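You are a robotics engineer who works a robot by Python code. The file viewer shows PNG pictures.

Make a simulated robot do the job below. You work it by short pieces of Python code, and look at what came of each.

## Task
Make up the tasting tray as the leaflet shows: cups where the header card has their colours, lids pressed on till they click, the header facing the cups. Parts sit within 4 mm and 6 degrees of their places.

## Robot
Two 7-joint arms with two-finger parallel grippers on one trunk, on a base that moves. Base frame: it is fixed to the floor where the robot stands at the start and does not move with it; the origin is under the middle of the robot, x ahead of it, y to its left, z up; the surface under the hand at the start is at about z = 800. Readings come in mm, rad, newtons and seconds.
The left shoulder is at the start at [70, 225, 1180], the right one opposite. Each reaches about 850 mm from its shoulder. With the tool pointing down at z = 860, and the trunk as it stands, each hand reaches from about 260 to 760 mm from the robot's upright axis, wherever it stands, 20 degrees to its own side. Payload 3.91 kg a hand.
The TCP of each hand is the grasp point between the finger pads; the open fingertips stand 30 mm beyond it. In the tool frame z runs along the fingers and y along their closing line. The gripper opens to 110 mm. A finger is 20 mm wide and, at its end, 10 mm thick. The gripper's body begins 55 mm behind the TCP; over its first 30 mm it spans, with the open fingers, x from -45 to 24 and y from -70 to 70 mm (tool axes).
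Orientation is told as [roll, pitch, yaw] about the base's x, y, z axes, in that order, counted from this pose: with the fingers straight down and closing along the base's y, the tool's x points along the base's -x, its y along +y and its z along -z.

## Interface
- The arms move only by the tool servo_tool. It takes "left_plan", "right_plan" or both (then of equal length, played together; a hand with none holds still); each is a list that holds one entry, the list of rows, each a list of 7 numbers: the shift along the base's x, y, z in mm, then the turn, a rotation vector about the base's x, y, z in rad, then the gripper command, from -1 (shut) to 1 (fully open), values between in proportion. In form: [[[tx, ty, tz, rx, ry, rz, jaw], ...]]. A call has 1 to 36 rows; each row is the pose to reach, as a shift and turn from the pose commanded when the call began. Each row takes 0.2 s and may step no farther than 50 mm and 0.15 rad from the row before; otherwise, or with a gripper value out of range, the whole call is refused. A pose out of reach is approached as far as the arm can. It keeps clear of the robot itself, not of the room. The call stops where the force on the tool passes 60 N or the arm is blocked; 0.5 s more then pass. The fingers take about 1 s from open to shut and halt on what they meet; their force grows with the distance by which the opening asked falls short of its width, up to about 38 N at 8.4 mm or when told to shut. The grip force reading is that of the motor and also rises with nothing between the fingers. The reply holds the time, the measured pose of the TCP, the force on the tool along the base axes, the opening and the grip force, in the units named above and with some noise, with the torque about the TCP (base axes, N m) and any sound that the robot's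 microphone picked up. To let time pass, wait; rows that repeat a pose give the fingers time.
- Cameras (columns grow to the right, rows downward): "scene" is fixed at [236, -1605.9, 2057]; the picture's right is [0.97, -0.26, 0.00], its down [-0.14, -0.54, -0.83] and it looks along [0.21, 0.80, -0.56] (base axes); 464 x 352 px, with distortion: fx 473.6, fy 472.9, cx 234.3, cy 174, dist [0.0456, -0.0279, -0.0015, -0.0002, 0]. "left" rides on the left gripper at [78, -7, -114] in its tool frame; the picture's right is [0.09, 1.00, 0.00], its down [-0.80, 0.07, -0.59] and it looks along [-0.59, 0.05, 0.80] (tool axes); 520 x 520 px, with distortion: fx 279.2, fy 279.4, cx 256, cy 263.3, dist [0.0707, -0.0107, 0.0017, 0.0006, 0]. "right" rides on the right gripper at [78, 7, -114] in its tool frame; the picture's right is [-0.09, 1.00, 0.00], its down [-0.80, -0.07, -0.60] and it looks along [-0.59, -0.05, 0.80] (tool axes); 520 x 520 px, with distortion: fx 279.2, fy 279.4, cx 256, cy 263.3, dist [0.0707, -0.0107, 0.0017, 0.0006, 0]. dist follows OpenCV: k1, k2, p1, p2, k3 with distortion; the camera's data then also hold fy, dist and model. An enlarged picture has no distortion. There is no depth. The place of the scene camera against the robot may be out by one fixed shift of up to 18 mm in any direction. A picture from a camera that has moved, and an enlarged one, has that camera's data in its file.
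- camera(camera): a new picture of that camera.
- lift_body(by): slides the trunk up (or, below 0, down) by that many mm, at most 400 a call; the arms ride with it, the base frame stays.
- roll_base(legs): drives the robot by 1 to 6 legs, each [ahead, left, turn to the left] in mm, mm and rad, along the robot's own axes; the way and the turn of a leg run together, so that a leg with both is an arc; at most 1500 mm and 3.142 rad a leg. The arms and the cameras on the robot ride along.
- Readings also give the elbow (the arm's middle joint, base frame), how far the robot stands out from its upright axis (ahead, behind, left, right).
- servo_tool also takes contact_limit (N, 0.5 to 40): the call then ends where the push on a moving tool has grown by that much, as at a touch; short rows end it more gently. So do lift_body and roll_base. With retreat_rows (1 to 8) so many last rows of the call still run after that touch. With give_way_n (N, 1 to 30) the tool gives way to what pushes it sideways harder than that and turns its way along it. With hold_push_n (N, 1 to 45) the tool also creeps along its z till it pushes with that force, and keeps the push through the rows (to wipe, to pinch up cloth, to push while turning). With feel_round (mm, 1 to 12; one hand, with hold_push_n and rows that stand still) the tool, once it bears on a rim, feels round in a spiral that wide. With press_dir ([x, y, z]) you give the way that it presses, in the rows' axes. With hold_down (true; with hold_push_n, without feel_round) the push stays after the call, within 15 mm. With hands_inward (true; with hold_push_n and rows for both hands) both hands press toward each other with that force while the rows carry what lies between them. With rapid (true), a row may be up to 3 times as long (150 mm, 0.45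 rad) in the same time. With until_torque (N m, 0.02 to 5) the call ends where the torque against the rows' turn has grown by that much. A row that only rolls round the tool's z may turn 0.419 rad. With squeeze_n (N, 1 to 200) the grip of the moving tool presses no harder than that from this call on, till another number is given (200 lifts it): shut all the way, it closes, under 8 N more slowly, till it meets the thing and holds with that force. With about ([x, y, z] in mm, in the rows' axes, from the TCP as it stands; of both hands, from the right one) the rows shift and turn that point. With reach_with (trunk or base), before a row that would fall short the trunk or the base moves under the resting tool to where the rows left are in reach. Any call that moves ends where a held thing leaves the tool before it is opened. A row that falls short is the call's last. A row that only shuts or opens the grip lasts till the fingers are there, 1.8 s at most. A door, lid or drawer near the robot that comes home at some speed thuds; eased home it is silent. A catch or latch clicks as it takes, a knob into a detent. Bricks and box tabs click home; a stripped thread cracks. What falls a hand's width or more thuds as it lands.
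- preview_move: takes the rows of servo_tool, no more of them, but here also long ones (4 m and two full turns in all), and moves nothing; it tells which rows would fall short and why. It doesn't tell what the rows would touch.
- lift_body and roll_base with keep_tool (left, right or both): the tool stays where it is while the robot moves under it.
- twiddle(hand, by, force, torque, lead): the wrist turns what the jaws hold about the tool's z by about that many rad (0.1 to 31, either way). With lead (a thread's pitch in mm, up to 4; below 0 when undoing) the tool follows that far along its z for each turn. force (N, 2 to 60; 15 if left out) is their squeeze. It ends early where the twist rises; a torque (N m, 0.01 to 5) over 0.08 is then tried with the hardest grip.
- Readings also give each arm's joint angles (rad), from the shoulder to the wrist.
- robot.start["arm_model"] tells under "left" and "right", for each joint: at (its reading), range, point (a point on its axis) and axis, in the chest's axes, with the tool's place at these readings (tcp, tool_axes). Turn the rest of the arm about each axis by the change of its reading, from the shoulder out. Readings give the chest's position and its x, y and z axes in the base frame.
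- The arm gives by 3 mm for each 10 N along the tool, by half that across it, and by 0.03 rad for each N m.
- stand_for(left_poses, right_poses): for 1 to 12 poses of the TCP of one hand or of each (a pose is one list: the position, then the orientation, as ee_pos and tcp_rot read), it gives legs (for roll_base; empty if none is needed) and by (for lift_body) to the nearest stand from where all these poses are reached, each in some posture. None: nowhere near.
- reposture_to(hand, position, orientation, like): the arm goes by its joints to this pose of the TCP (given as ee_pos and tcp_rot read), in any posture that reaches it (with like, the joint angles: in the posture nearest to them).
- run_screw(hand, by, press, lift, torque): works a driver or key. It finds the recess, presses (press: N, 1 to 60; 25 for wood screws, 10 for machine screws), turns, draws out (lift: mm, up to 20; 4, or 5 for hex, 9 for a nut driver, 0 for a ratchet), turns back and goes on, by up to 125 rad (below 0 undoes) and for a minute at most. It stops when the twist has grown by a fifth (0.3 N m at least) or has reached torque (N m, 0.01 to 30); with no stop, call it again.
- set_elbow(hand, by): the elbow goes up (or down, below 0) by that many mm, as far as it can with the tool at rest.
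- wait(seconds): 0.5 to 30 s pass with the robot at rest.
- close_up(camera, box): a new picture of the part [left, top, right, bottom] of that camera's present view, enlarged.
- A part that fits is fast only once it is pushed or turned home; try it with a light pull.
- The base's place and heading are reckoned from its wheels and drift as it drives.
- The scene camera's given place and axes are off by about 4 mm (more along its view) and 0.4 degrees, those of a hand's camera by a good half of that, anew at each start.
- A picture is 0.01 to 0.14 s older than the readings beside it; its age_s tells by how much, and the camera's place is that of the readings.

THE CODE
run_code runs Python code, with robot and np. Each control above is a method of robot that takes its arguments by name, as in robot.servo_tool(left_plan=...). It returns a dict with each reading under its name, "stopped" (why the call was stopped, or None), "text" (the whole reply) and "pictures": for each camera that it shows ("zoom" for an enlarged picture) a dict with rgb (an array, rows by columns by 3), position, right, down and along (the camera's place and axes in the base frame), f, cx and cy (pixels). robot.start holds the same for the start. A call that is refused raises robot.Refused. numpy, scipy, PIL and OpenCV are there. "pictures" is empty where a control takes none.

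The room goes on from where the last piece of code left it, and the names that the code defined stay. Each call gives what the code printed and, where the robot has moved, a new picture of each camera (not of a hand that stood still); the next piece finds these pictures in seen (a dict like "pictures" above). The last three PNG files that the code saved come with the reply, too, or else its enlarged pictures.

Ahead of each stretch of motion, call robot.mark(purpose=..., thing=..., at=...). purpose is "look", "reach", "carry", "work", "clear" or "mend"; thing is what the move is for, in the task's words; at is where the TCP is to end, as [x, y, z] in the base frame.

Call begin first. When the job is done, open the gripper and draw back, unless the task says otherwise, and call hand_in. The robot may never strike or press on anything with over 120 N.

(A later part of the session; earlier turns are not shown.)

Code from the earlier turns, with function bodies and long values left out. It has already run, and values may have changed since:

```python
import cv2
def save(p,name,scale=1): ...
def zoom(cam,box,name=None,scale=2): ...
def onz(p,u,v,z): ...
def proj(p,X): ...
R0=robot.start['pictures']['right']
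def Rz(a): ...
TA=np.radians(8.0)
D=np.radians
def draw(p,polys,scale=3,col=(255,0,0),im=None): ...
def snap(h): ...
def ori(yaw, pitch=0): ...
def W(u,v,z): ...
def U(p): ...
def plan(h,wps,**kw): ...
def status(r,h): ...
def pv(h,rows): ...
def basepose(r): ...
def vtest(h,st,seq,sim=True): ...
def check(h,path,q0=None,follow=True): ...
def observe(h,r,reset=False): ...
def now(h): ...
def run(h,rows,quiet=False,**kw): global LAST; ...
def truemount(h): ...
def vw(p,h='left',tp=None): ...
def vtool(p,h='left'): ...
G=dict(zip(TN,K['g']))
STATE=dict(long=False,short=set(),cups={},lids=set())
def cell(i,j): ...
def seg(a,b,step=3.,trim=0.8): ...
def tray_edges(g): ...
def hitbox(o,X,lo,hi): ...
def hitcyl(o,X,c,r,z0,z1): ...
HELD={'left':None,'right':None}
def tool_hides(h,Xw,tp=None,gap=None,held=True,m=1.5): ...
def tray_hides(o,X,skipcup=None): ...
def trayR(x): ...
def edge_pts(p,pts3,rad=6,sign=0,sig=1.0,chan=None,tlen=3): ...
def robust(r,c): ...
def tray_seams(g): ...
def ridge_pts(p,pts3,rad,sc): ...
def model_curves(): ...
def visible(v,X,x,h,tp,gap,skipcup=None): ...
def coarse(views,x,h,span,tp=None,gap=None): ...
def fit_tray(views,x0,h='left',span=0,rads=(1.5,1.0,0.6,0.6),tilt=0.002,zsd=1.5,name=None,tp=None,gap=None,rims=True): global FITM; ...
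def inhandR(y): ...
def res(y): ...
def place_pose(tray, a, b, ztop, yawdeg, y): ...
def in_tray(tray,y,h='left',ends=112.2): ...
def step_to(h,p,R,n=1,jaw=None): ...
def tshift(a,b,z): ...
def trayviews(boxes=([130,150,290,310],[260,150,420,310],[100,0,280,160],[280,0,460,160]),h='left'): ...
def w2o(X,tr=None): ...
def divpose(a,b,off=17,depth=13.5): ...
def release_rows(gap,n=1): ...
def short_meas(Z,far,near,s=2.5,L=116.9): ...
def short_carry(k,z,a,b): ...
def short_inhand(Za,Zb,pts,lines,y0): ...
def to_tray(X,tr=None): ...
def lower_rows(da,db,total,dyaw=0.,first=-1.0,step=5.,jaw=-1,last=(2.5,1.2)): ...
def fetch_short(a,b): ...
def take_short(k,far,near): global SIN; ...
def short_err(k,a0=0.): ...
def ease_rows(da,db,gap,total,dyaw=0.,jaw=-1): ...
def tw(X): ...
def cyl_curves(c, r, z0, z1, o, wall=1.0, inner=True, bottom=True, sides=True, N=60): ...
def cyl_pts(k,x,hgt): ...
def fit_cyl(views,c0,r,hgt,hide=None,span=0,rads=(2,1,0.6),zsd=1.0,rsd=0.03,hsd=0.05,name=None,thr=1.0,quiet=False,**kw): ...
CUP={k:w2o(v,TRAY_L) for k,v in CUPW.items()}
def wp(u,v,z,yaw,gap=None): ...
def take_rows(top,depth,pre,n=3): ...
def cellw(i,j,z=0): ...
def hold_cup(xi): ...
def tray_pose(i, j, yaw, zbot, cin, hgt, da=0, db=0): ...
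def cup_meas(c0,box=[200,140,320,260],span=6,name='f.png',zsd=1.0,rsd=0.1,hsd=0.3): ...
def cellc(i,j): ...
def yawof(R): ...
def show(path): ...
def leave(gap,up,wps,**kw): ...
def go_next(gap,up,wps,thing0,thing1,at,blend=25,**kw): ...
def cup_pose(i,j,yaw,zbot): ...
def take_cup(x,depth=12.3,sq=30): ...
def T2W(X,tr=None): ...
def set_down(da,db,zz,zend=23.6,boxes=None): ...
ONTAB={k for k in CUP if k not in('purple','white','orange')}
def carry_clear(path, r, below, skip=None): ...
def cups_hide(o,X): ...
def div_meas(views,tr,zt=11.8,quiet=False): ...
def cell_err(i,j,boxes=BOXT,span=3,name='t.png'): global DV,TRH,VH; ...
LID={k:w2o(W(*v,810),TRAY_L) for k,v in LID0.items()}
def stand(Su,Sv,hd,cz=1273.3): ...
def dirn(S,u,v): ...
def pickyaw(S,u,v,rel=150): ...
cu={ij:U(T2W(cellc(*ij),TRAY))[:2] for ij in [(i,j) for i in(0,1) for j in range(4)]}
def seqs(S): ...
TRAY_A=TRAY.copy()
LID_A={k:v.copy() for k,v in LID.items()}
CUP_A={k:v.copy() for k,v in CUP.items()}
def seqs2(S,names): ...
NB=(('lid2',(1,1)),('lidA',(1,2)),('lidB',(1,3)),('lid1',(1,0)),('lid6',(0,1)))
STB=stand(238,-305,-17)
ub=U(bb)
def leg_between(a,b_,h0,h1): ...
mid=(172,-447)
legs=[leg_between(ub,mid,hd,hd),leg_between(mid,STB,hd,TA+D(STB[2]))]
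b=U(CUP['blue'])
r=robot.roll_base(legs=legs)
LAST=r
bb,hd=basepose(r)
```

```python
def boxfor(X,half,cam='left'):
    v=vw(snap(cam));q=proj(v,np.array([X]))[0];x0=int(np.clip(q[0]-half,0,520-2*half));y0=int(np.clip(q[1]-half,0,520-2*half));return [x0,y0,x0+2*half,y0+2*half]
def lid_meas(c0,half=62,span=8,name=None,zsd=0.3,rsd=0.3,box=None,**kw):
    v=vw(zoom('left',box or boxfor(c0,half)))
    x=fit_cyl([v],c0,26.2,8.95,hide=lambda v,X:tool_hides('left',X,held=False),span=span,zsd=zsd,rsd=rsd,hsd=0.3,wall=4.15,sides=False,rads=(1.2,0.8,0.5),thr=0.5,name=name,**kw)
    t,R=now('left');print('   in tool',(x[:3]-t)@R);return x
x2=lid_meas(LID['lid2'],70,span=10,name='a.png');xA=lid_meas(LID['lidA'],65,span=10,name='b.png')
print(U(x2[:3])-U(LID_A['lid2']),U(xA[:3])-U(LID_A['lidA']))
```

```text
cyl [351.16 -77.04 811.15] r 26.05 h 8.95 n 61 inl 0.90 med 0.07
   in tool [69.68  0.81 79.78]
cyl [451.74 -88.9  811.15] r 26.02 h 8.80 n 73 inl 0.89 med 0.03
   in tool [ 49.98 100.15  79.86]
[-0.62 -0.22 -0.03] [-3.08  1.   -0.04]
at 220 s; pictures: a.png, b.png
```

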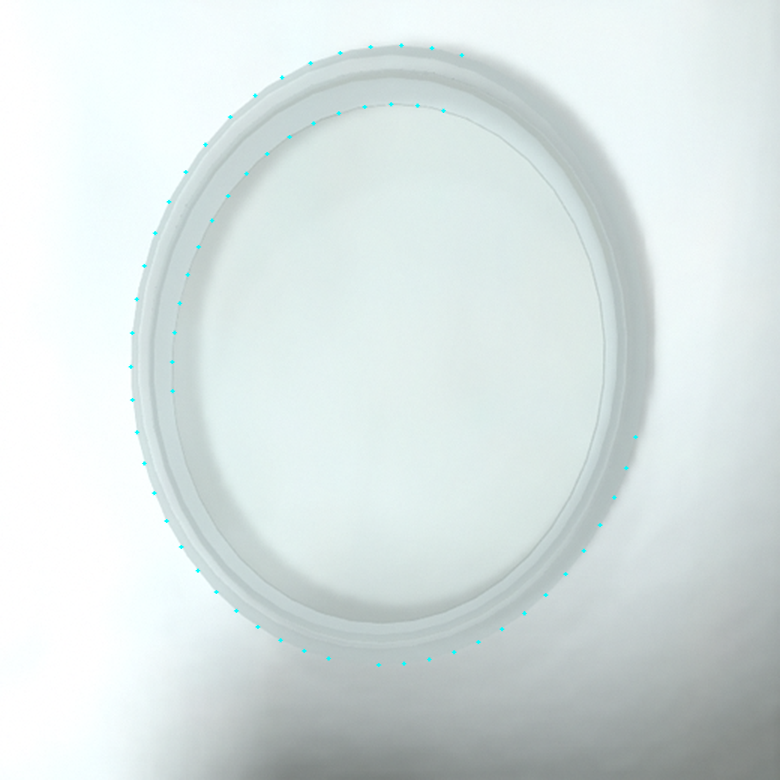

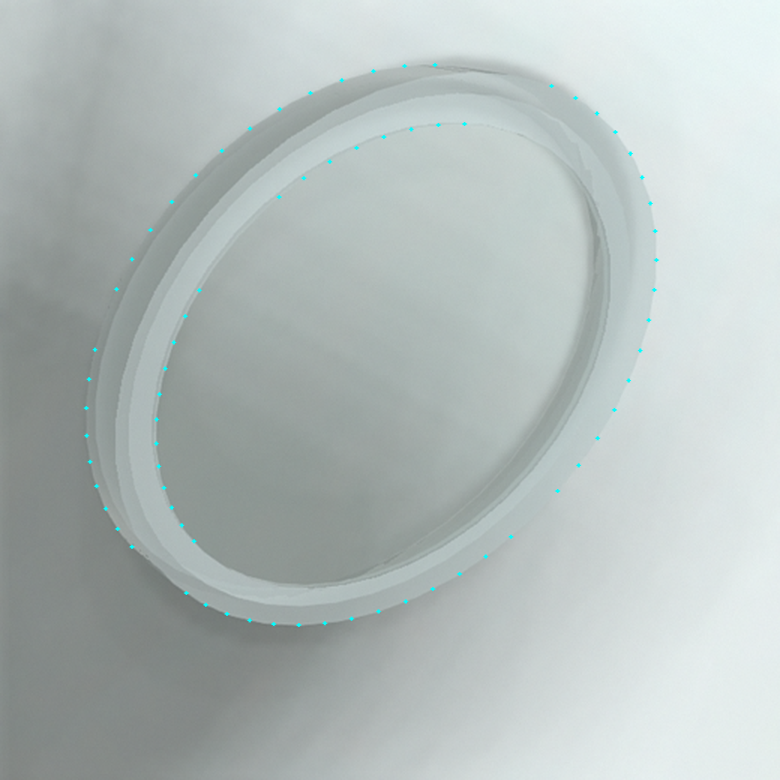

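```python
LID['lid2']=x2[:3].copy();LID['lidA']=xA[:3].copy();CUP['blue']=CUP_A['blue']+Rz(TA)@np.array([-1.5,0.5,0]);c=U(CUP['blue'])
rows,path=plan('left',[wp(c[0]-14,c[1]+32,888,-104),wp(c[0],c[1],884,-108)],blend=25)
check('left',path)
if pv('left',rows):
    r=run('left',rows);x=cup_meas(CUP['blue'],zsd=0.5,rsd=0.3,hsd=1)
```

```text
sim ok True J6 -1.89 -1.83 J5 0.84 1.05 shelf 244 end q [-0.65  0.15  0.11  2.38  0.84 -1.83 -2.41]
7 rows: every row is in reach
left t=222.3 uvz=[ 425.67 -268.28  883.96] rpy=[  -0.19    0.03 -107.93] F=[0.1, 0.0, -0.3] M=[-0.04, 0.01, -0.01] gap=67.4 grip=0.2
   q=[-0.66, 0.143, 0.122, 2.389, 0.834, -1.824, -2.416] elbow=[  92. -220. 1027.] chestz=1274.9 shelf=243 stopped=None
   !! ["left joints allow a turn about the tool's z of: [0.698, -1.396]"]
cyl [ 426.24 -271.69  846.11] r 24.30 h 43.04 n 87 inl 0.97 med 0.04
in tool [-3.09  1.71 37.84]
at 222 s; pictures: scene, left, f.png
```

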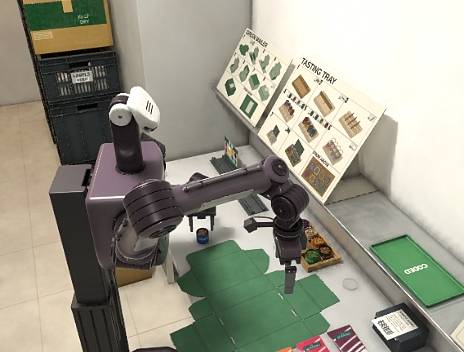

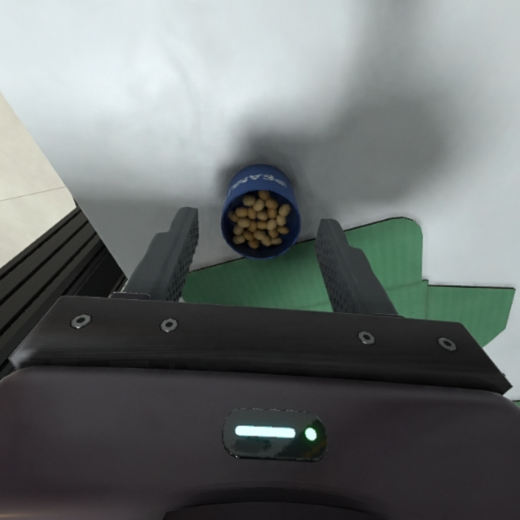

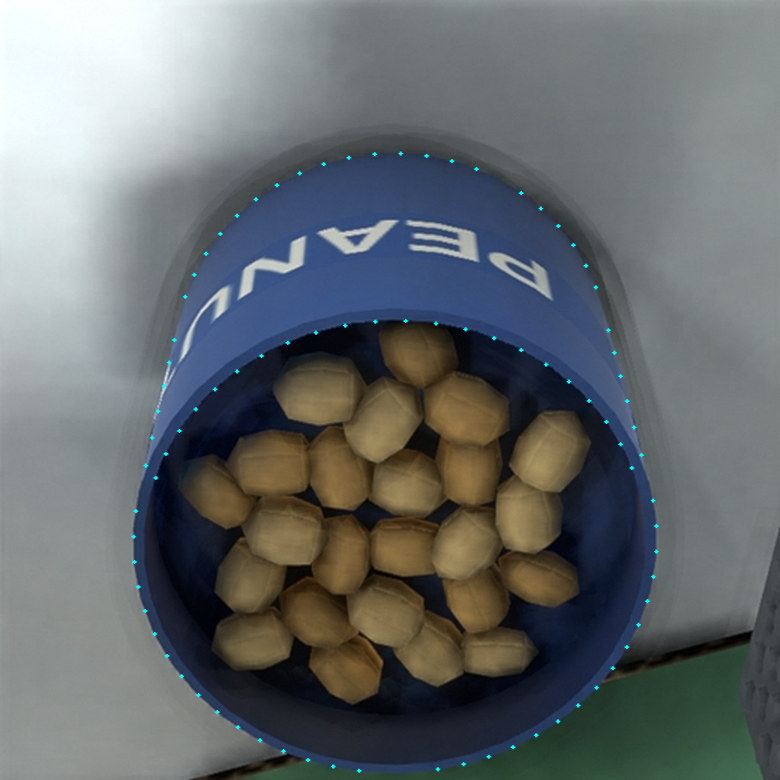

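```python
CIN=take_cup(x);ONTAB.discard('blue')
TRAY=TRAY_A.copy();TRAY[:3]+=Rz(TA)@np.array([-1.5,-0.5,0])
ph,Rh=cup_pose(1,2,-135,17);uh,vh,zh=U(ph);u0,v0,z0=U(now('left')[0]);print(U(ph))
rows,path=plan('left',[(W(u0,v0,z0+14),now('left')[1]),wp(u0+26,v0-22,884,-110),wp(660,vh+22,zh-1,-131),(W(uh-42,vh,zh),Rh)],blend=30,acc=11,vmax=44,v0=8,v1=6)
check('left',path);ok=pv('left',rows);show(path);carry_clear(path,24.3,61.3)
if ok:
    robot.mark(purpose='carry',thing='blue cup',at=[float(k) for k in cup_pose(1,2,-135,-18.5)[0]])
    r=run('left',rows);save(snap('left'),'l.png',2)
```

```text
gap 47.1 grip 30.0 F [0.3, -0.5, 0.0] None [ 426.08 -271.39  863.84]
cyl [ 426.29 -270.07  846.03] r 23.86 h 42.94 n 65 inl 0.89 med 0.08
in tool [ 1.31 -0.15 17.81]
[ 754.27 -489.61  906.93]
sim ok True J6 -1.98 -1.79 J5 0.46 0.83 shelf 20 end q [ 0.51  0.02 -0.21  1.33  0.46 -1.86 -2.32]
13 rows: every row is in reach
(426 -272 872|-108|0) (438 -281 878|-109|0) (458 -299 884|-111|0) (489 -325 888|-114|0) (523 -353 891|-117|0) (556 -381 895|-121|0) (589 -409 898|-124|0) (623 -436 902|-127|0) (655 -462 905|-130|0) (681 -476 906|-132|0) (699 -484 907|-134|0) (707 -487 907|-134|0) (712 -490 907|-135|0)
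side gaps {'orange': 49.2, 'yellow': 20.8, 'green': 20.2} over dividers 4.9
left t=227.7 uvz=[ 712.3  -489.88  906.93] rpy=[   0.01   -0.09 -134.58] F=[0.1, -0.2, -0.8] M=[0.01, 0.0, 0.01] gap=47.1 grip=30.3
   q=[0.49, 0.024, -0.199, 1.367, 0.421, -1.868, -2.293] elbow=[ 393. -355. 1017.] chestz=1273.9 shelf=20 stopped=None
   !! ["left joints allow a turn about the tool's z of: [1.92, -1.571]"]
at 228 s; pictures: scene, left, f.png, l.png
```

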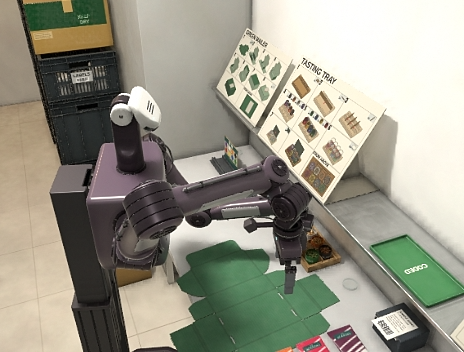

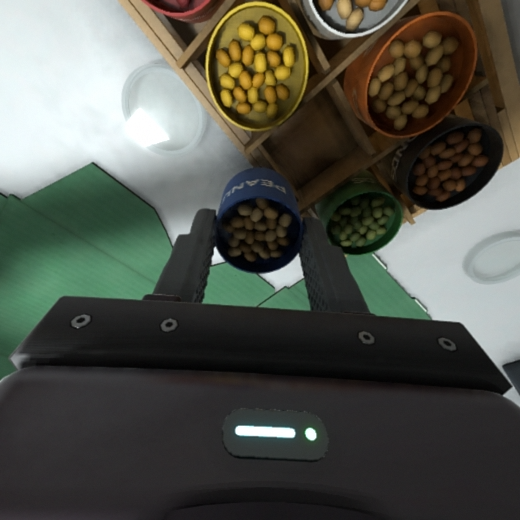

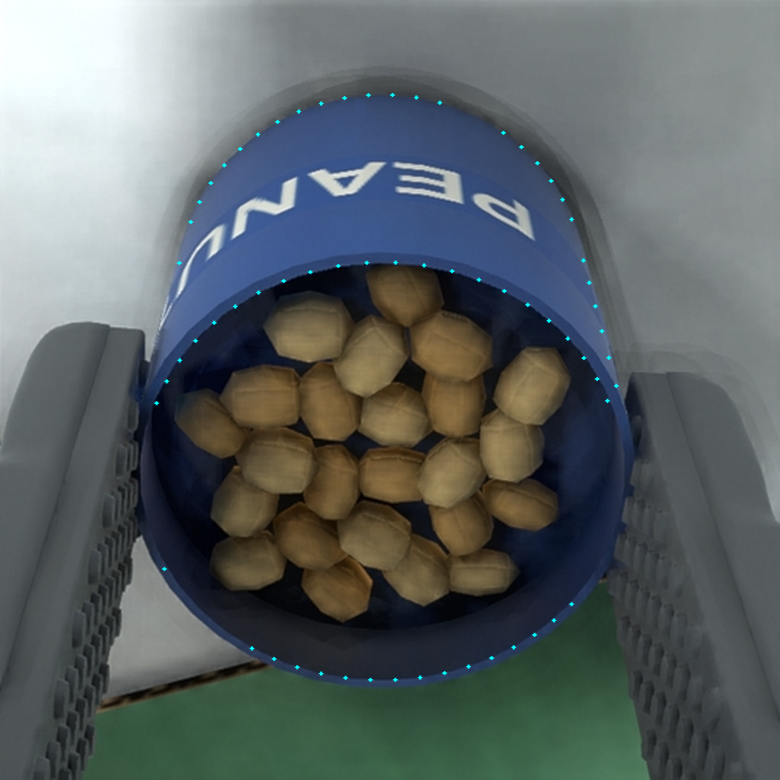

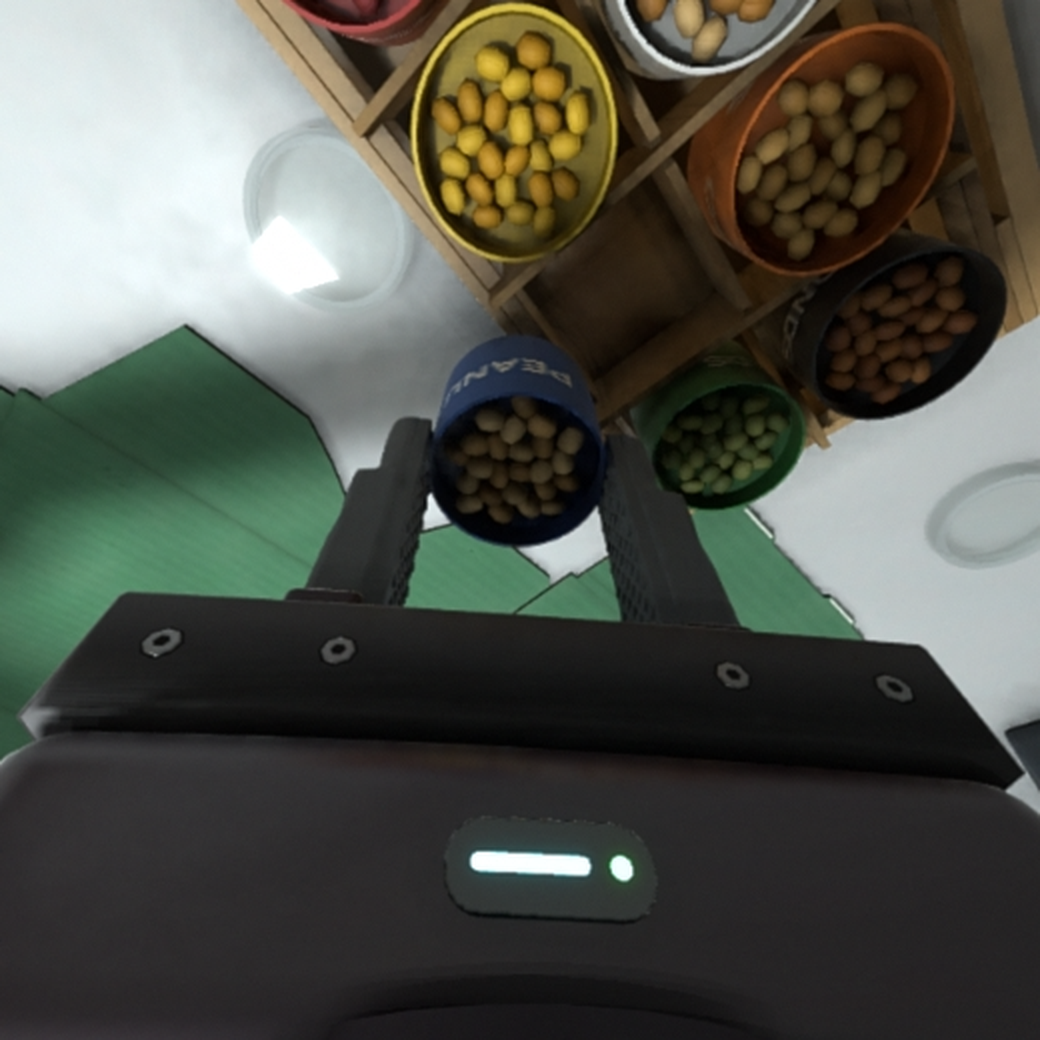

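```python
from scipy.optimize import minimize
def gradim(v,sig=1.0):
    im=cv2.GaussianBlur(np.log(v['rgb'].astype(np.float32)+12),(0,0),sig);return cv2.Sobel(im,-1,1,0)/8,cv2.Sobel(im,-1,0,1)/8
def ring_fit(views,c0,radii,hide=None,span=2.5,freez=False,freer=False,name=None,N=120,quiet=False,dzs=None,sig=1.0):
    ang=np.linspace(0,2*np.pi,N,endpoint=False);E=np.c_[np.cos(ang),np.sin(ang),0*ang];D_=[]
    dzs=dzs or [0]*len(radii)
    for v in views:
        gx,gy=gradim(v,sig)
        for rr,dz in zip(radii,dzs):
            X=c0+rr*E+[0,0,dz];q=proj(v,X);t=np.roll(q,-1,0)-np.roll(q,1,0);t/=np.linalg.norm(t,axis=1)[:,None]
            vis=(q>15).all(1)&(q<504).all(1)
            if hide: vis&=~hide(v,X)
            if vis.sum()>3: D_.append((v,gx,gy,rr,dz,E[vis],t[vis]))
    def score(cs,dr=0):
        cs=np.atleast_2d(cs);s=np.zeros(len(cs))
        for v,gx,gy,rr,dz,e,t in D_:
            Q=proj(v,(cs[:,None]+(rr+dr)*e[None]+[0,0,dz]).reshape(-1,3)).reshape(len(cs),-1,2).astype(np.float32);mx,my=np.ascontiguousarray(Q[...,0]),np.ascontiguousarray(Q[...,1])
            s+=np.sqrt(np.linalg.norm(cv2.remap(gx,mx,my,1)*t[None,:,1,None]-cv2.remap(gy,mx,my,1)*t[None,:,0,None],axis=2)).sum(1)
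        return s
    c=np.array(c0,float);g=np.arange(-span,span+.01,0.125);offs=np.array([(a,b,0) for a in g for b in g]);s=score(c+offs);c=c+offs[np.argmax(s)];qual=s.max()/np.median(s);dr=0
    o=views[0]['position'];ray=(c-o)/(c-o)[2]
    for it in range(2):
        best=(-1,);g=np.arange(-0.3,0.31,0.05);offs=np.array([(a,b,0) for a in g for b in g])
        for dz in (np.arange(-2,2.01,0.25) if freez else [0]):
            for d in (dr+np.arange(-0.4,0.41,0.05) if freer else [0]):
                cs=c+ray*dz+offs;s=score(cs,d);k=np.argmax(s)
                if s[k]>best[0]: best=(s[k],cs[k],d)
        c,dr=best[1],best[2]
    n=sum(len(d[5]) for d in D_)
    if not quiet: print('ring',U(c),'dr %.2f'%dr,'n',n,'q %.2f'%qual)
    if name:
        ims=[]
        for v in views:
            im=draw(v,[],1.5)
            for v2,gx,gy,rr,dz,e,t in D_:
                if v2 is v:
                    for q in (proj(v,c+(rr+dr)*e[::2]+[0,0,dz])+.5)*1.5-.5: cv2.circle(im,tuple(np.round(q*16).astype(int)),18,(0,255,255),-1,cv2.LINE_AA,4)
            ims.append(im)
        save(np.concatenate(ims,1),name)
    return c
CIN[0]=0.95;HELD['left']=('cyl',CIN,G['rc'],CIN[2],CIN[2]+43.2)
da,db,zz=cell_err(1,2,boxes=([100,0,250,150],[220,80,360,220],[380,0,520,140],[380,110,520,250]),span=7)
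TRAY=np.r_[TRH[:4],0,0]
hideT=lambda v,X:tool_hides('left',X)
for ij,half in(((1,1),72),((0,2),75),((1,3),55),((0,3),62)):
    c0=T2W(cellc(*ij)+[0,0,24.5]);v=vw(zoom('left',boxfor(c0,half)))
    c=ring_fit([v],c0,(24.2,23.2),hideT,freez=True,name='a.png' if ij==(1,1) else None);print(ij,to_tray(c,TRH))
```

```text
coarse [3.  1.5 0. ] 477.0 243.0
tray [ 785.47 -459.68  829.3 ] yaw 0.59 tilt [0.07 0.02] n 113 inl 0.88 med 0.05 sd [0.12 0.33 0.33] 0.10
dividers {('s', 1): (-0.5, 22, 3.3), ('s', 0): (-0.3, 32, 2.3), ('s', -1): (-0.4, 50, 2.2), ('l', 0): (-0.5, 53, 1.8)}
held top in tray [-72.94 -28.62  59.83] err [45.44  1.66]
ring [ 756.42 -434.29  855.09] dr 0.00 n 212 q 1.70
(1, 1) [-28.79  25.72  25.75]
ring [ 813.25 -486.35  855.01] dr 0.00 n 240 q 1.84
(0, 2) [ 27.51 -26.92  25.75]
ring [ 758.89 -542.36  854.2 ] dr 0.00 n 183 q 2.46
(1, 3) [-27.43 -82.37  25.  ]
ring [ 813.06 -540.99  854.44] dr 0.00 n 240 q 2.18
(0, 3) [ 26.75 -81.55  25.25]
at 228 s; pictures: t.png, a.png
```

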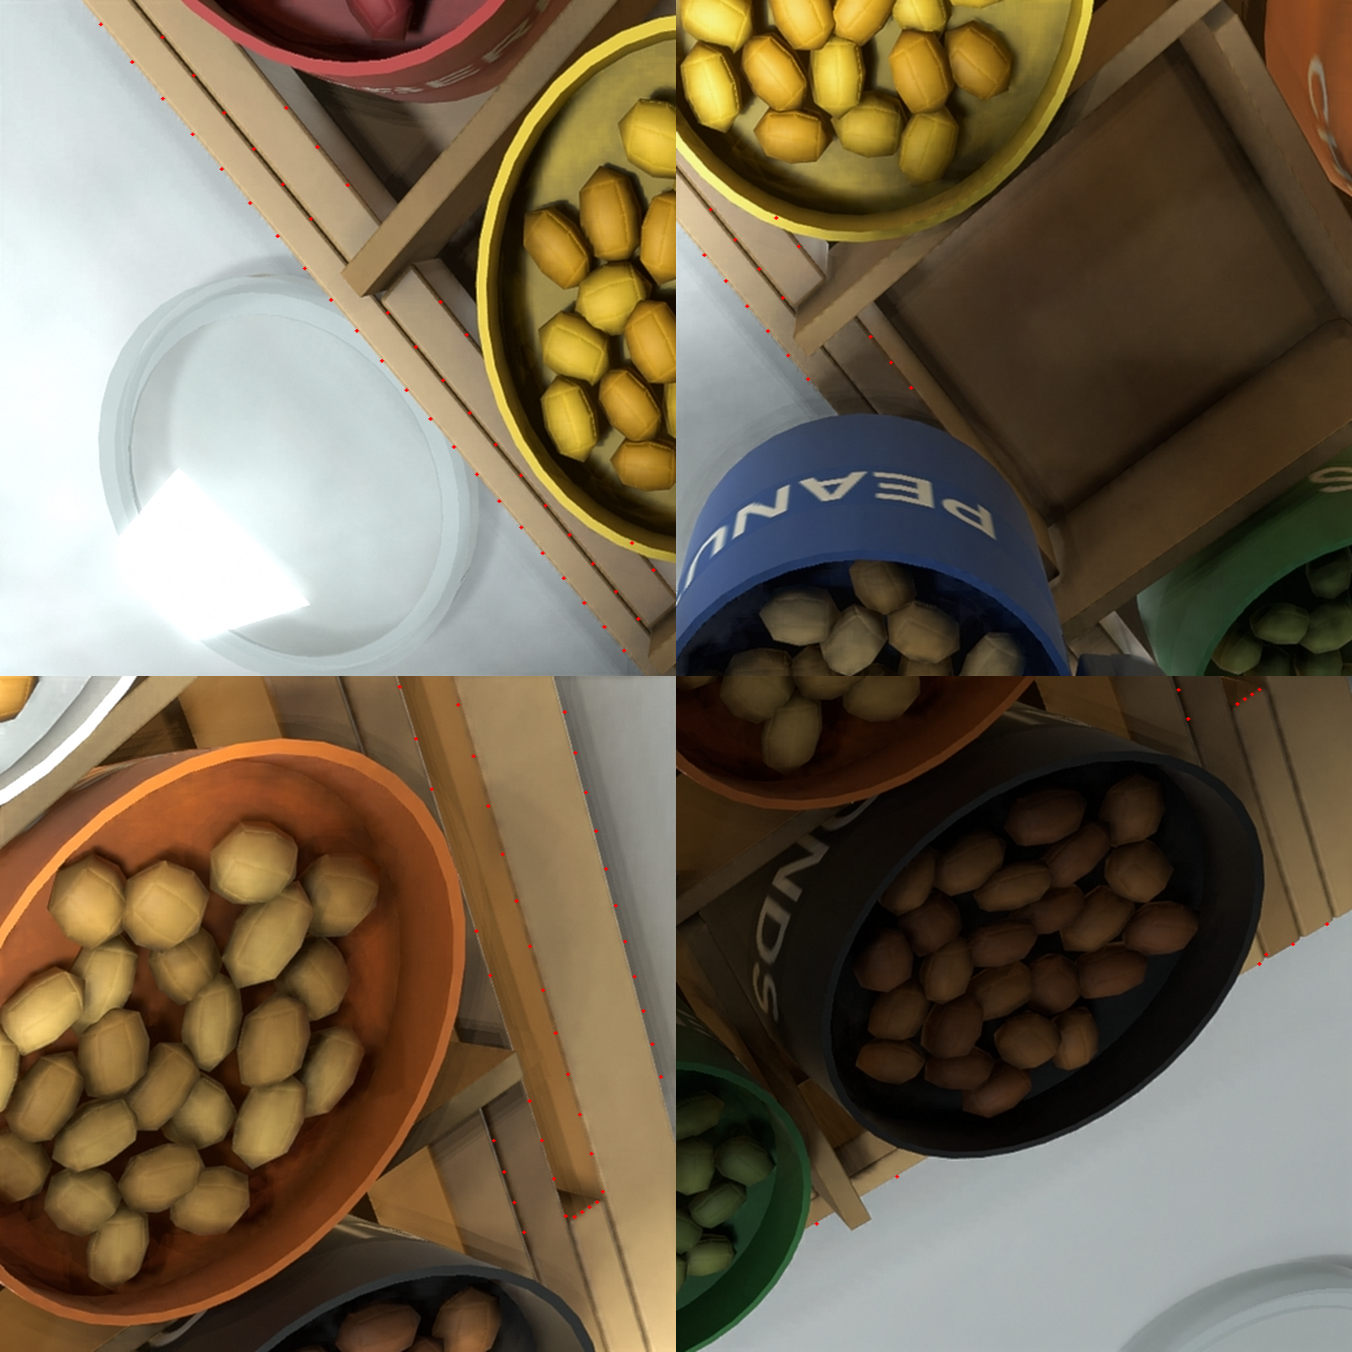

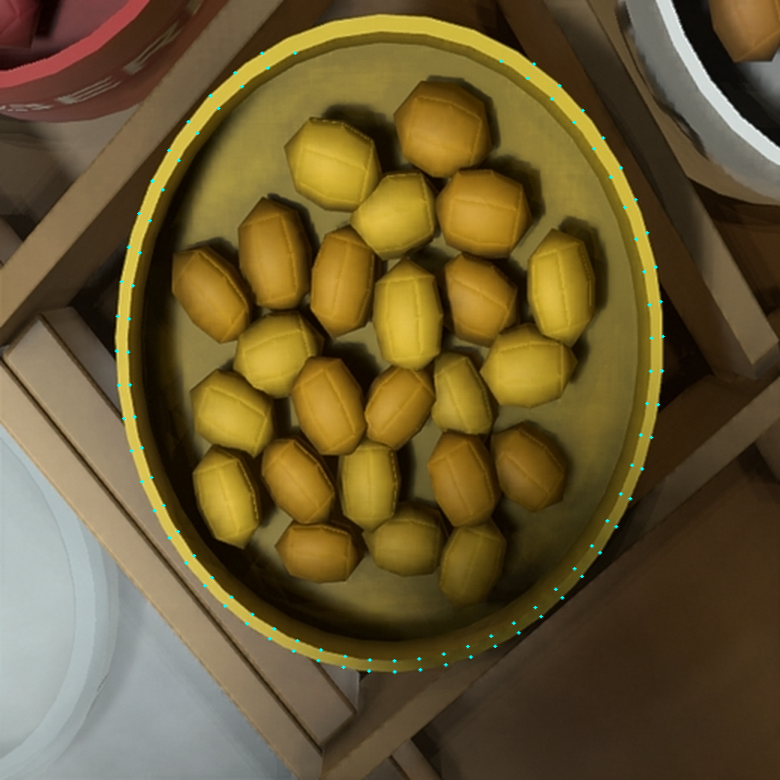

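```python
t,R=now('left');d=np.array(tshift(da-0.4,db-0.6,0.6))
rows,path=plan('left',[(t+d,R)],acc=6,v0=7,v1=5);show(path)
r=run('left',rows,quiet=True)
da,db,zz=cell_err(1,2,boxes=([30,0,180,150],[110,90,250,230],[350,0,510,160],[220,200,360,340]),span=2)
for ij,half in(((1,1),62),((0,2),62),((0,1),70),((0,3),50)):
    c0=T2W(cellc(*ij)+[0,0,25.4]);v=vw(zoom('left',boxfor(c0,half)))
    c=ring_fit([v],c0,(24.2,23.2),hideT,quiet=True);print(ij,to_tray(c,TRH))
```

```text
(719 -490 907|-135|0) (732 -489 907|-135|0) (745 -489 907|-135|0) (752 -489 907|-135|0) (757 -488 908|-135|0)
coarse [-0.5  1.   0. ] 519.0 303.0
tray [ 785.16 -460.88  828.11] yaw 0.54 tilt [0.07 0.04] n 132 inl 0.89 med 0.07 sd [0.11 0.37 0.17] 0.07
dividers {('s', 1): (-0.4, 43, 2.9), ('s', 0): (1.8, 17, 1.4), ('s', -1): (-0.5, 10, 1.9), ('l', 0): (-0.4, 11, 1.7)}
held top in tray [-27.7  -26.58  61.8 ] err [ 0.2  -0.38]
(1, 1) [-29.02  25.75  25.4 ]
(0, 2) [ 27.53 -27.09  25.4 ]
(0, 1) [27.14 27.07 25.4 ]
(0, 3) [ 26.59 -81.64  25.4 ]
at 229 s; pictures: scene, left, t.png
```

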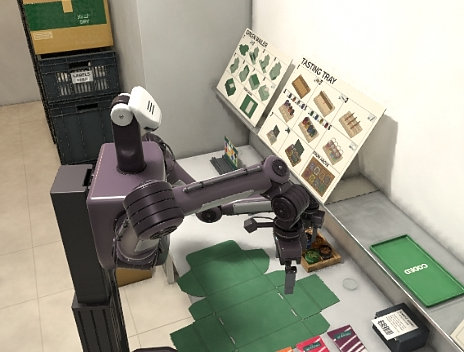

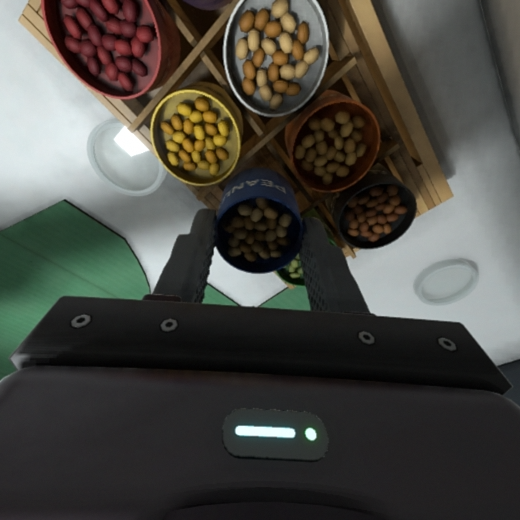

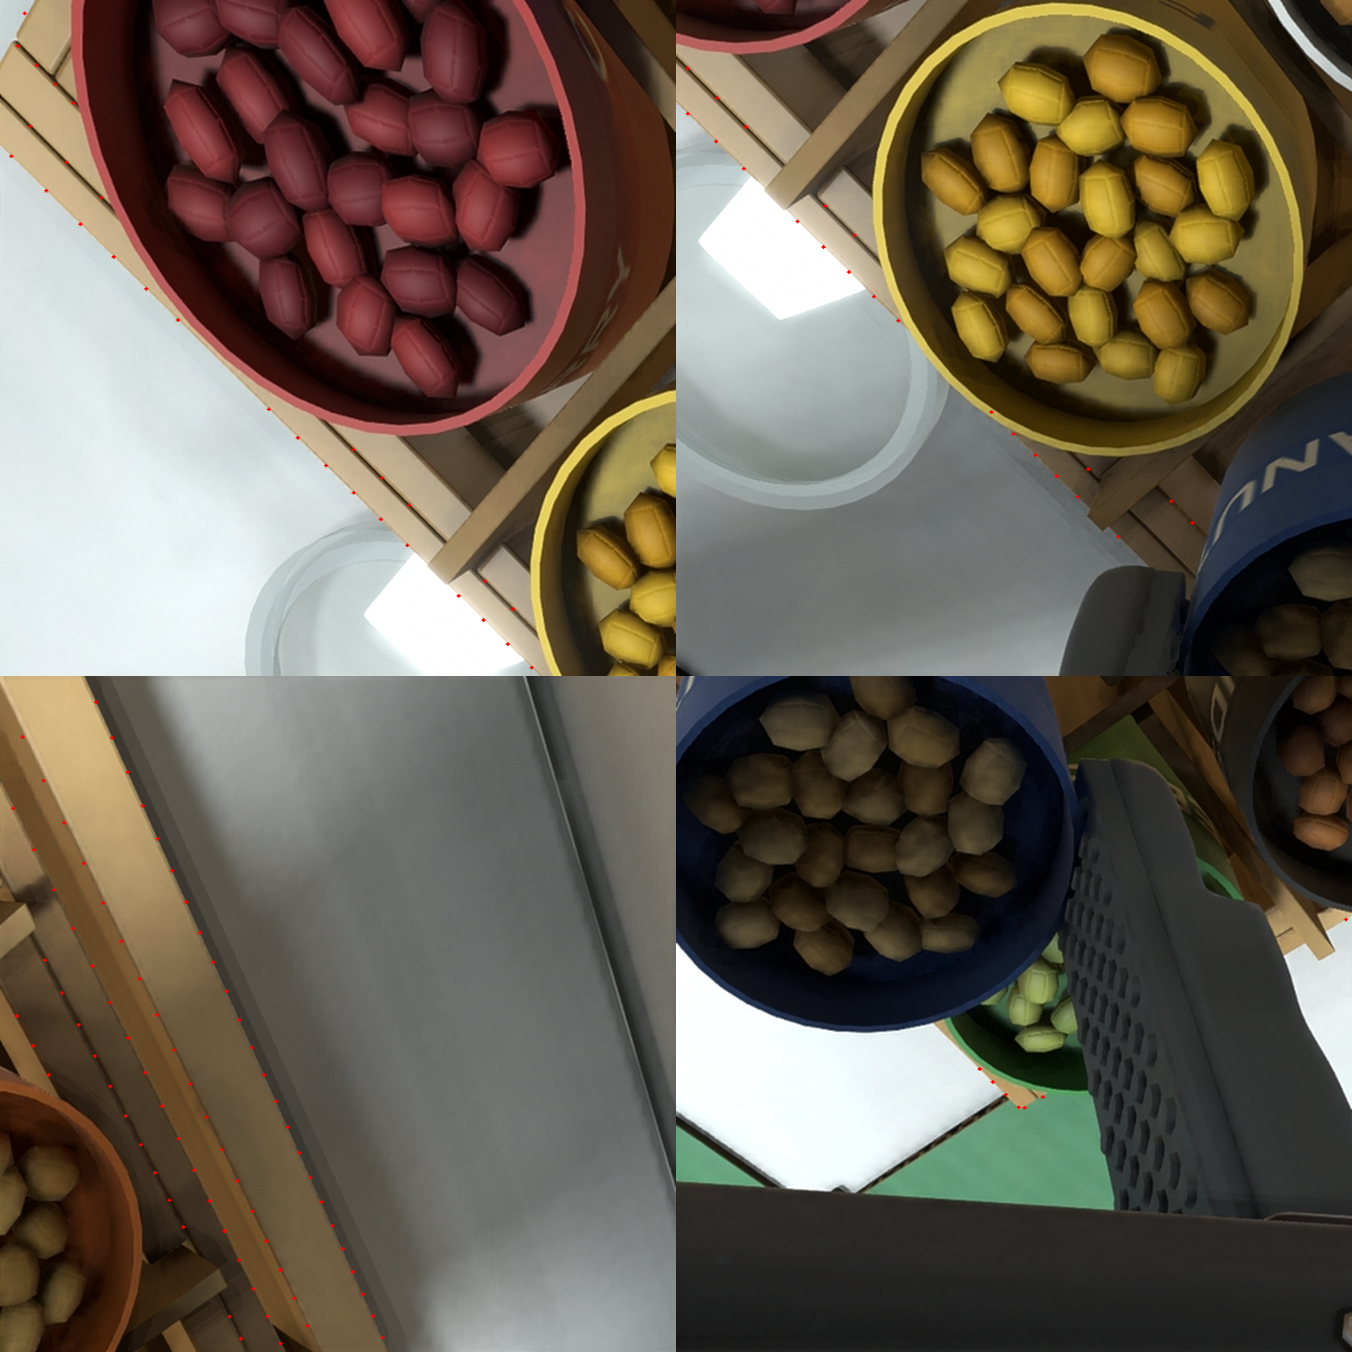

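```python
CP={(1,1):np.array([-28.9,25.75]),(0,2):np.array([27.5,-27.0]),(1,3):np.array([-27.4,-82.3]),(0,3):np.array([26.65,-81.6]),(0,1):np.array([27.15,27.1]),(0,0):np.array([28.0,82.3]),(1,0):np.array([-27.4,81.0])}
r=set_down(0,-0.9,zz,zend=23.9)
da,db,zz=cell_err(1,2,boxes=([0,20,150,170],[90,100,240,250],[370,0,520,150],[370,130,520,280]),span=2,name=None)
save(snap('left'),'l.png',2)
```

```text
F [-0.1, -0.9, -0.3] gap 47.1 [ 757.58 -488.72  871.33] stopped in row 10 (left hand): the force on the tool changed []
coarse [-1.   0.5  0. ] 487.0 237.0
tray [ 785.01 -460.58  827.87] yaw 0.45 tilt [0.09 0.13] n 132 inl 0.86 med 0.06 sd [0.15 0.5  0.22] 0.08
dividers {('s', 1): (0.1, 38, 3.2), ('s', -1): (-0.1, 8, 1.9)}
held top in tray [-27.2  -27.15  25.65] err [-0.3   0.19]
at 232 s; pictures: scene, left, l.png
```

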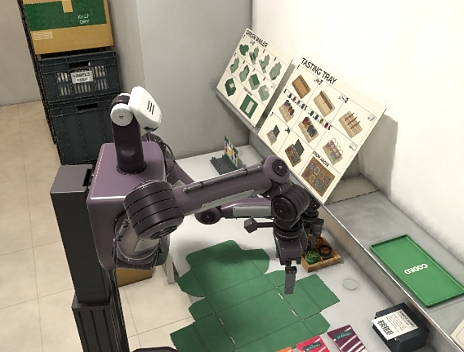

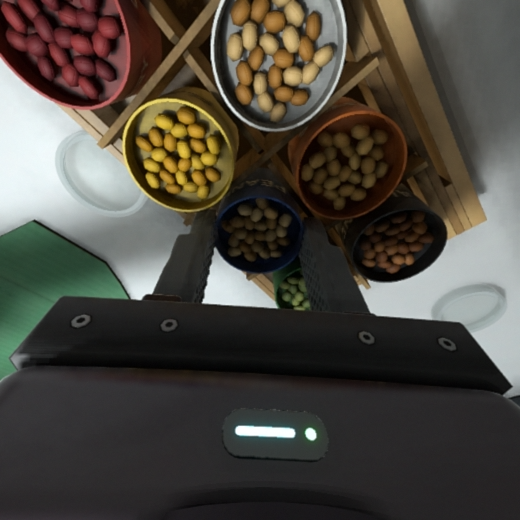

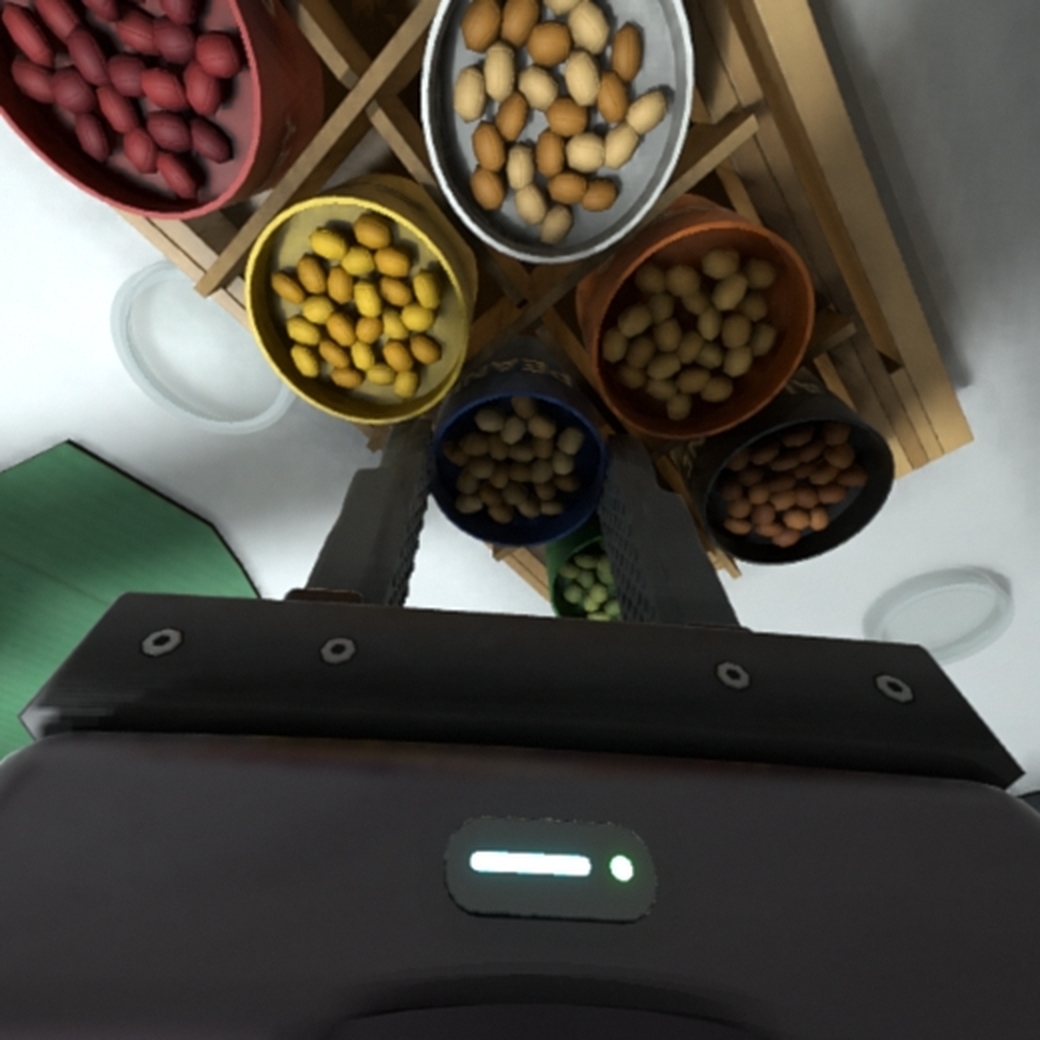

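```python
STATE['cups'][(1,2)]='blue';CP[1,2]=np.array([-27.3,-27.5]);TRAY=np.r_[(TRAY[:4]+TRH[:4])/2,0,0];TRAY[2]=828.4
c=U(LID['lidA']);u0,v0,z0=U(now('left')[0])
WPS=[wp(u0-22,v0+20,898,-133,58),wp(650,-360,888,-124,66),wp(c[0]+28,c[1]-36,856,-98),wp(c[0],c[1],849,-96)]
r=go_next(56,25,WPS,'blue cup','lid',W(c[0],c[1],833.4),v0=12,blend=25)
if r: x=lid_meas(LID['lidA'],box=[195,140,325,270],span=5,name='f.png',zsd=3,rsd=0.01)
zoom('scene',[272,205,350,274],'s.png',2)
```

```text
sim ok True J6 -1.92 -1.72 J5 0.35 0.63 shelf 31 end q [-0.26 -0.06  0.84  2.    0.63 -1.83 -2.83]
15 rows: every row is in reach
left t=236.0 uvz=[451.32 -88.74 849.49] rpy=[  0.08   0.12 -95.94] F=[0.3, -0.3, -0.3] M=[0.0, 0.0, -0.01] gap=65.2 grip=0.1
   q=[-0.218, -0.113, 0.916, 2.018, 0.457, -1.81, -2.738] elbow=[ 182. -314.  977.] chestz=1273.5 shelf=230 stopped=None
   !! ["left joints allow a turn about the tool's z of: [0.524, -1.92]"]
cyl [454.03 -88.87 809.56] r 26.20 h 8.93 n 77 inl 1.00 med 0.02
   in tool [ 0.07  2.65 39.93]
at 236 s; pictures: scene, left, f.png, s.png
```

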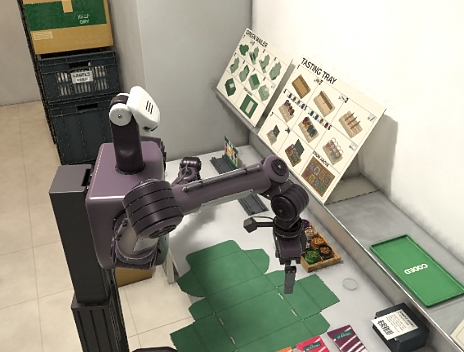

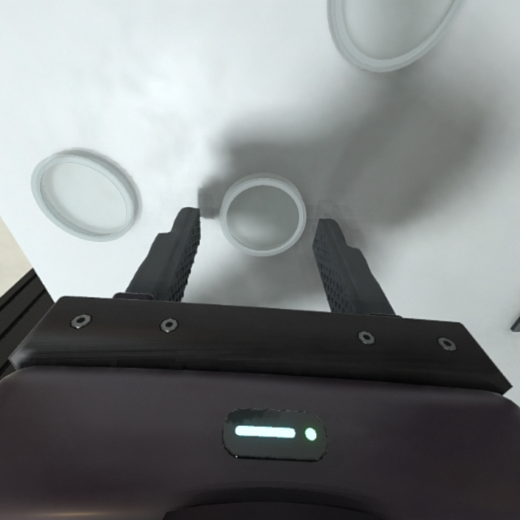

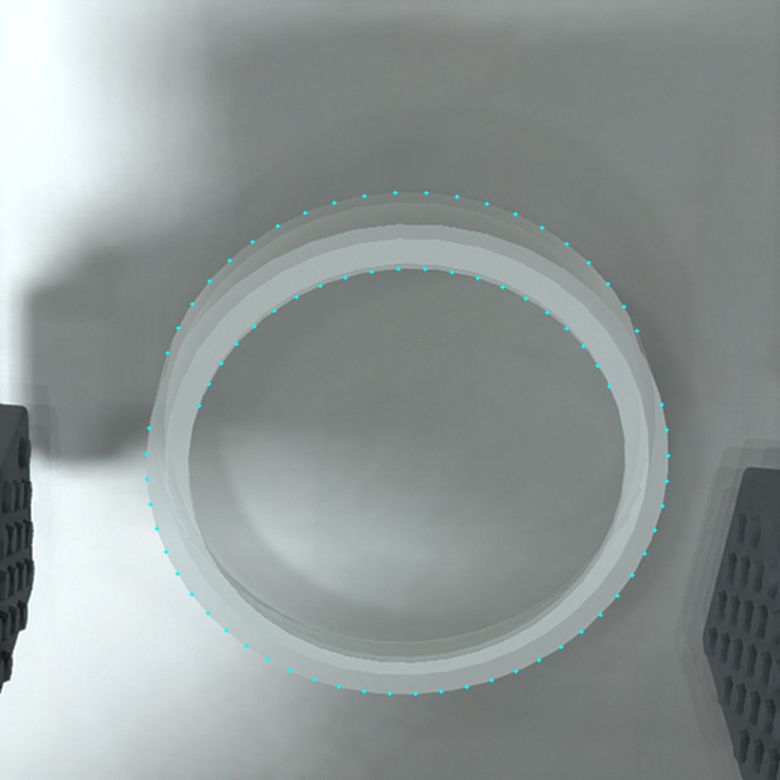

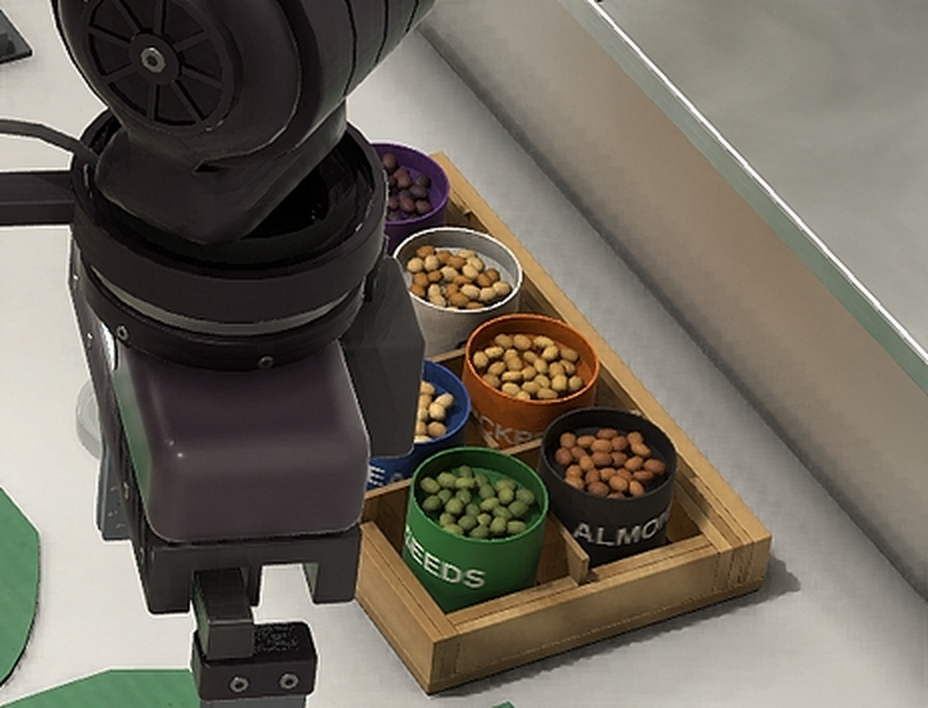

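```python
def take_lid(x,depth,sq=30):
    rows=take_rows(x[:3],depth,60,n=4)
    r=run('left',rows[:-1],contact_limit=4,quiet=True);print('down',r['left_force'],r['stopped'],U(now('left')[0]))
    r=run('left',[[0,0,0,0,0,0,-1]],squeeze_n=sq,quiet=True);print('gap',r['left_finger_gap'],'grip',r['left_grip_force'],'F',r['left_force'],r['stopped'])
    t,R=now('left')
    return lid_meas(t+R@np.array([0,0,30-depth]),box=[190,160,330,300],span=2.5,name='f.png',zsd=3,rsd=0.01)
xi=take_lid(x,7.1)
```

```text
down [-0.5, 0.0, 0.3] None [453.94 -88.75 832.65]
gap 52.0 grip 27.0 F [-0.5, 0.1, 0.8] None
cyl [453.81 -89.2  809.74] r 26.20 h 8.96 n 64 inl 1.00 med 0.03
   in tool [-0.75 -0.17 23.17]
at 239 s; pictures: scene, left, f.png
```

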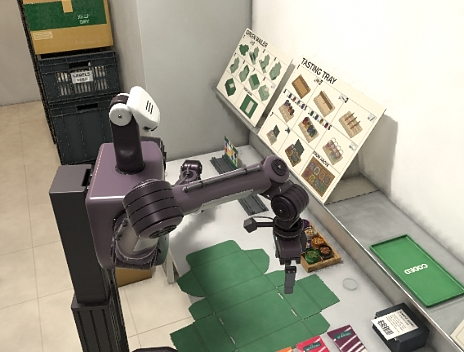

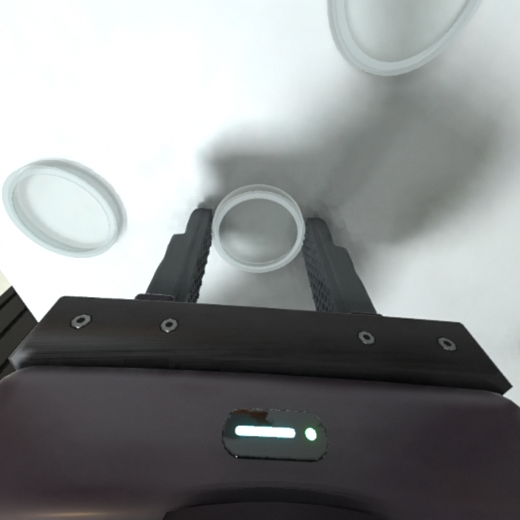

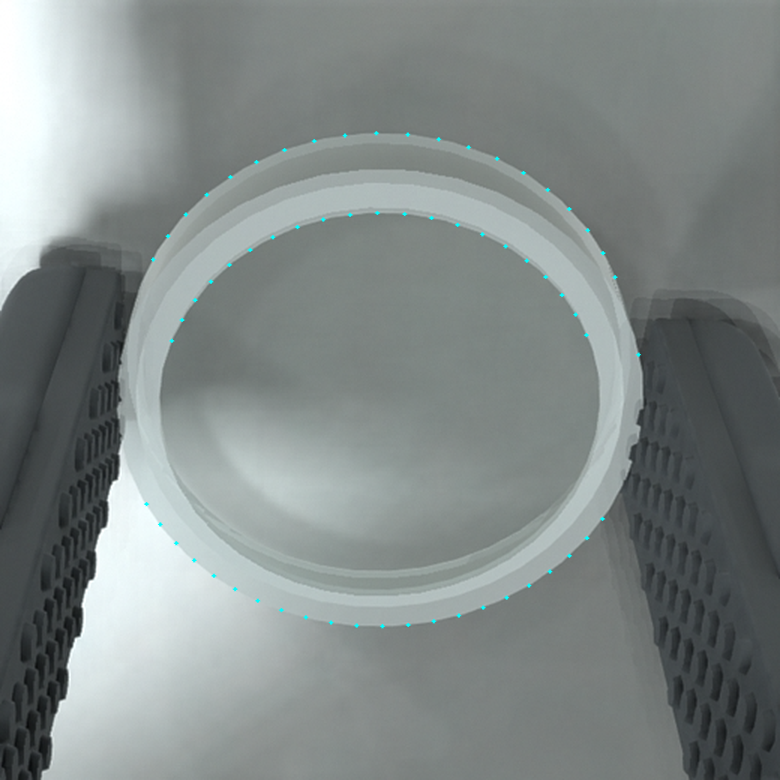

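```python
def hold_lid(xi):
    global CIN
    t,R=now('left');CIN=(xi[:3]-t)@R;HELD['left']=('cyl',CIN,26.3,CIN[2],CIN[2]+9)
ZRIM=25.4
def lid_pose(ij,above,yaw=-135):
    R=ori(yaw+np.degrees(TRAY[3]-TA));X=T2W(np.r_[CP[ij],ZRIM+above],TRAY);return X-R@(CIN+[0,0,8.95]),R
hold_lid(xi)
ph,Rh=lid_pose((1,1),7);uh,vh,zh=U(ph);u0,v0,z0=U(now('left')[0]);print(U(ph))
rows,path=plan('left',[(W(u0,v0,z0+12),now('left')[1]),wp(u0+26,v0-26,852,-98),wp(uh-95,vh+105,zh+2,-127),wp(uh-30,vh+32,zh+2,-133.5),(ph,Rh)],blend=25,acc=11,vmax=44,v0=7,v1=6)
check('left',path);ok=pv('left',rows);show(path)
if ok:
    robot.mark(purpose='carry',thing='lid for the yellow cup',at=[float(k) for k in lid_pose((1,1),-7)[0]])
    r=run('left',rows);z=zoom('left',[180,140,340,300],'z.png',2.4)
```

```text
[ 756.75 -434.23  892.92]
sim ok True J6 -1.92 -1.77 J5 0.25 0.45 shelf 32 end q [ 0.58  0.05 -0.02  1.18  0.25 -1.77 -2.31]
15 rows: every row is in reach
(454 -89 840|-96|0) (464 -99 846|-97|0) (483 -118 852|-99|0) (508 -148 859|-103|0) (536 -181 865|-107|0) (564 -214 872|-111|0) (592 -247 879|-116|0) (620 -280 885|-120|0) (649 -314 892|-125|0) (677 -347 895|-129|0) (706 -379 895|-131|0) (729 -404 895|-133|0) (745 -421 894|-134|0) (753 -430 893|-134|0) (757 -434 893|-134|0)
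left t=243.0 uvz=[ 756.66 -434.55  892.6 ] rpy=[   0.01    0.02 -134.52] F=[-0.4, 0.0, 0.6] M=[0.02, 0.0, -0.01] gap=52.0 grip=27.6
   q=[0.552, 0.044, -0.003, 1.223, 0.19, -1.773, -2.262] elbow=[ 410. -350. 1029.] chestz=1274.5 shelf=34 stopped=None
   !! ["left joints allow a turn about the tool's z of: [2.094, -2.094]"]
at 243 s; pictures: scene, left, z.png
```

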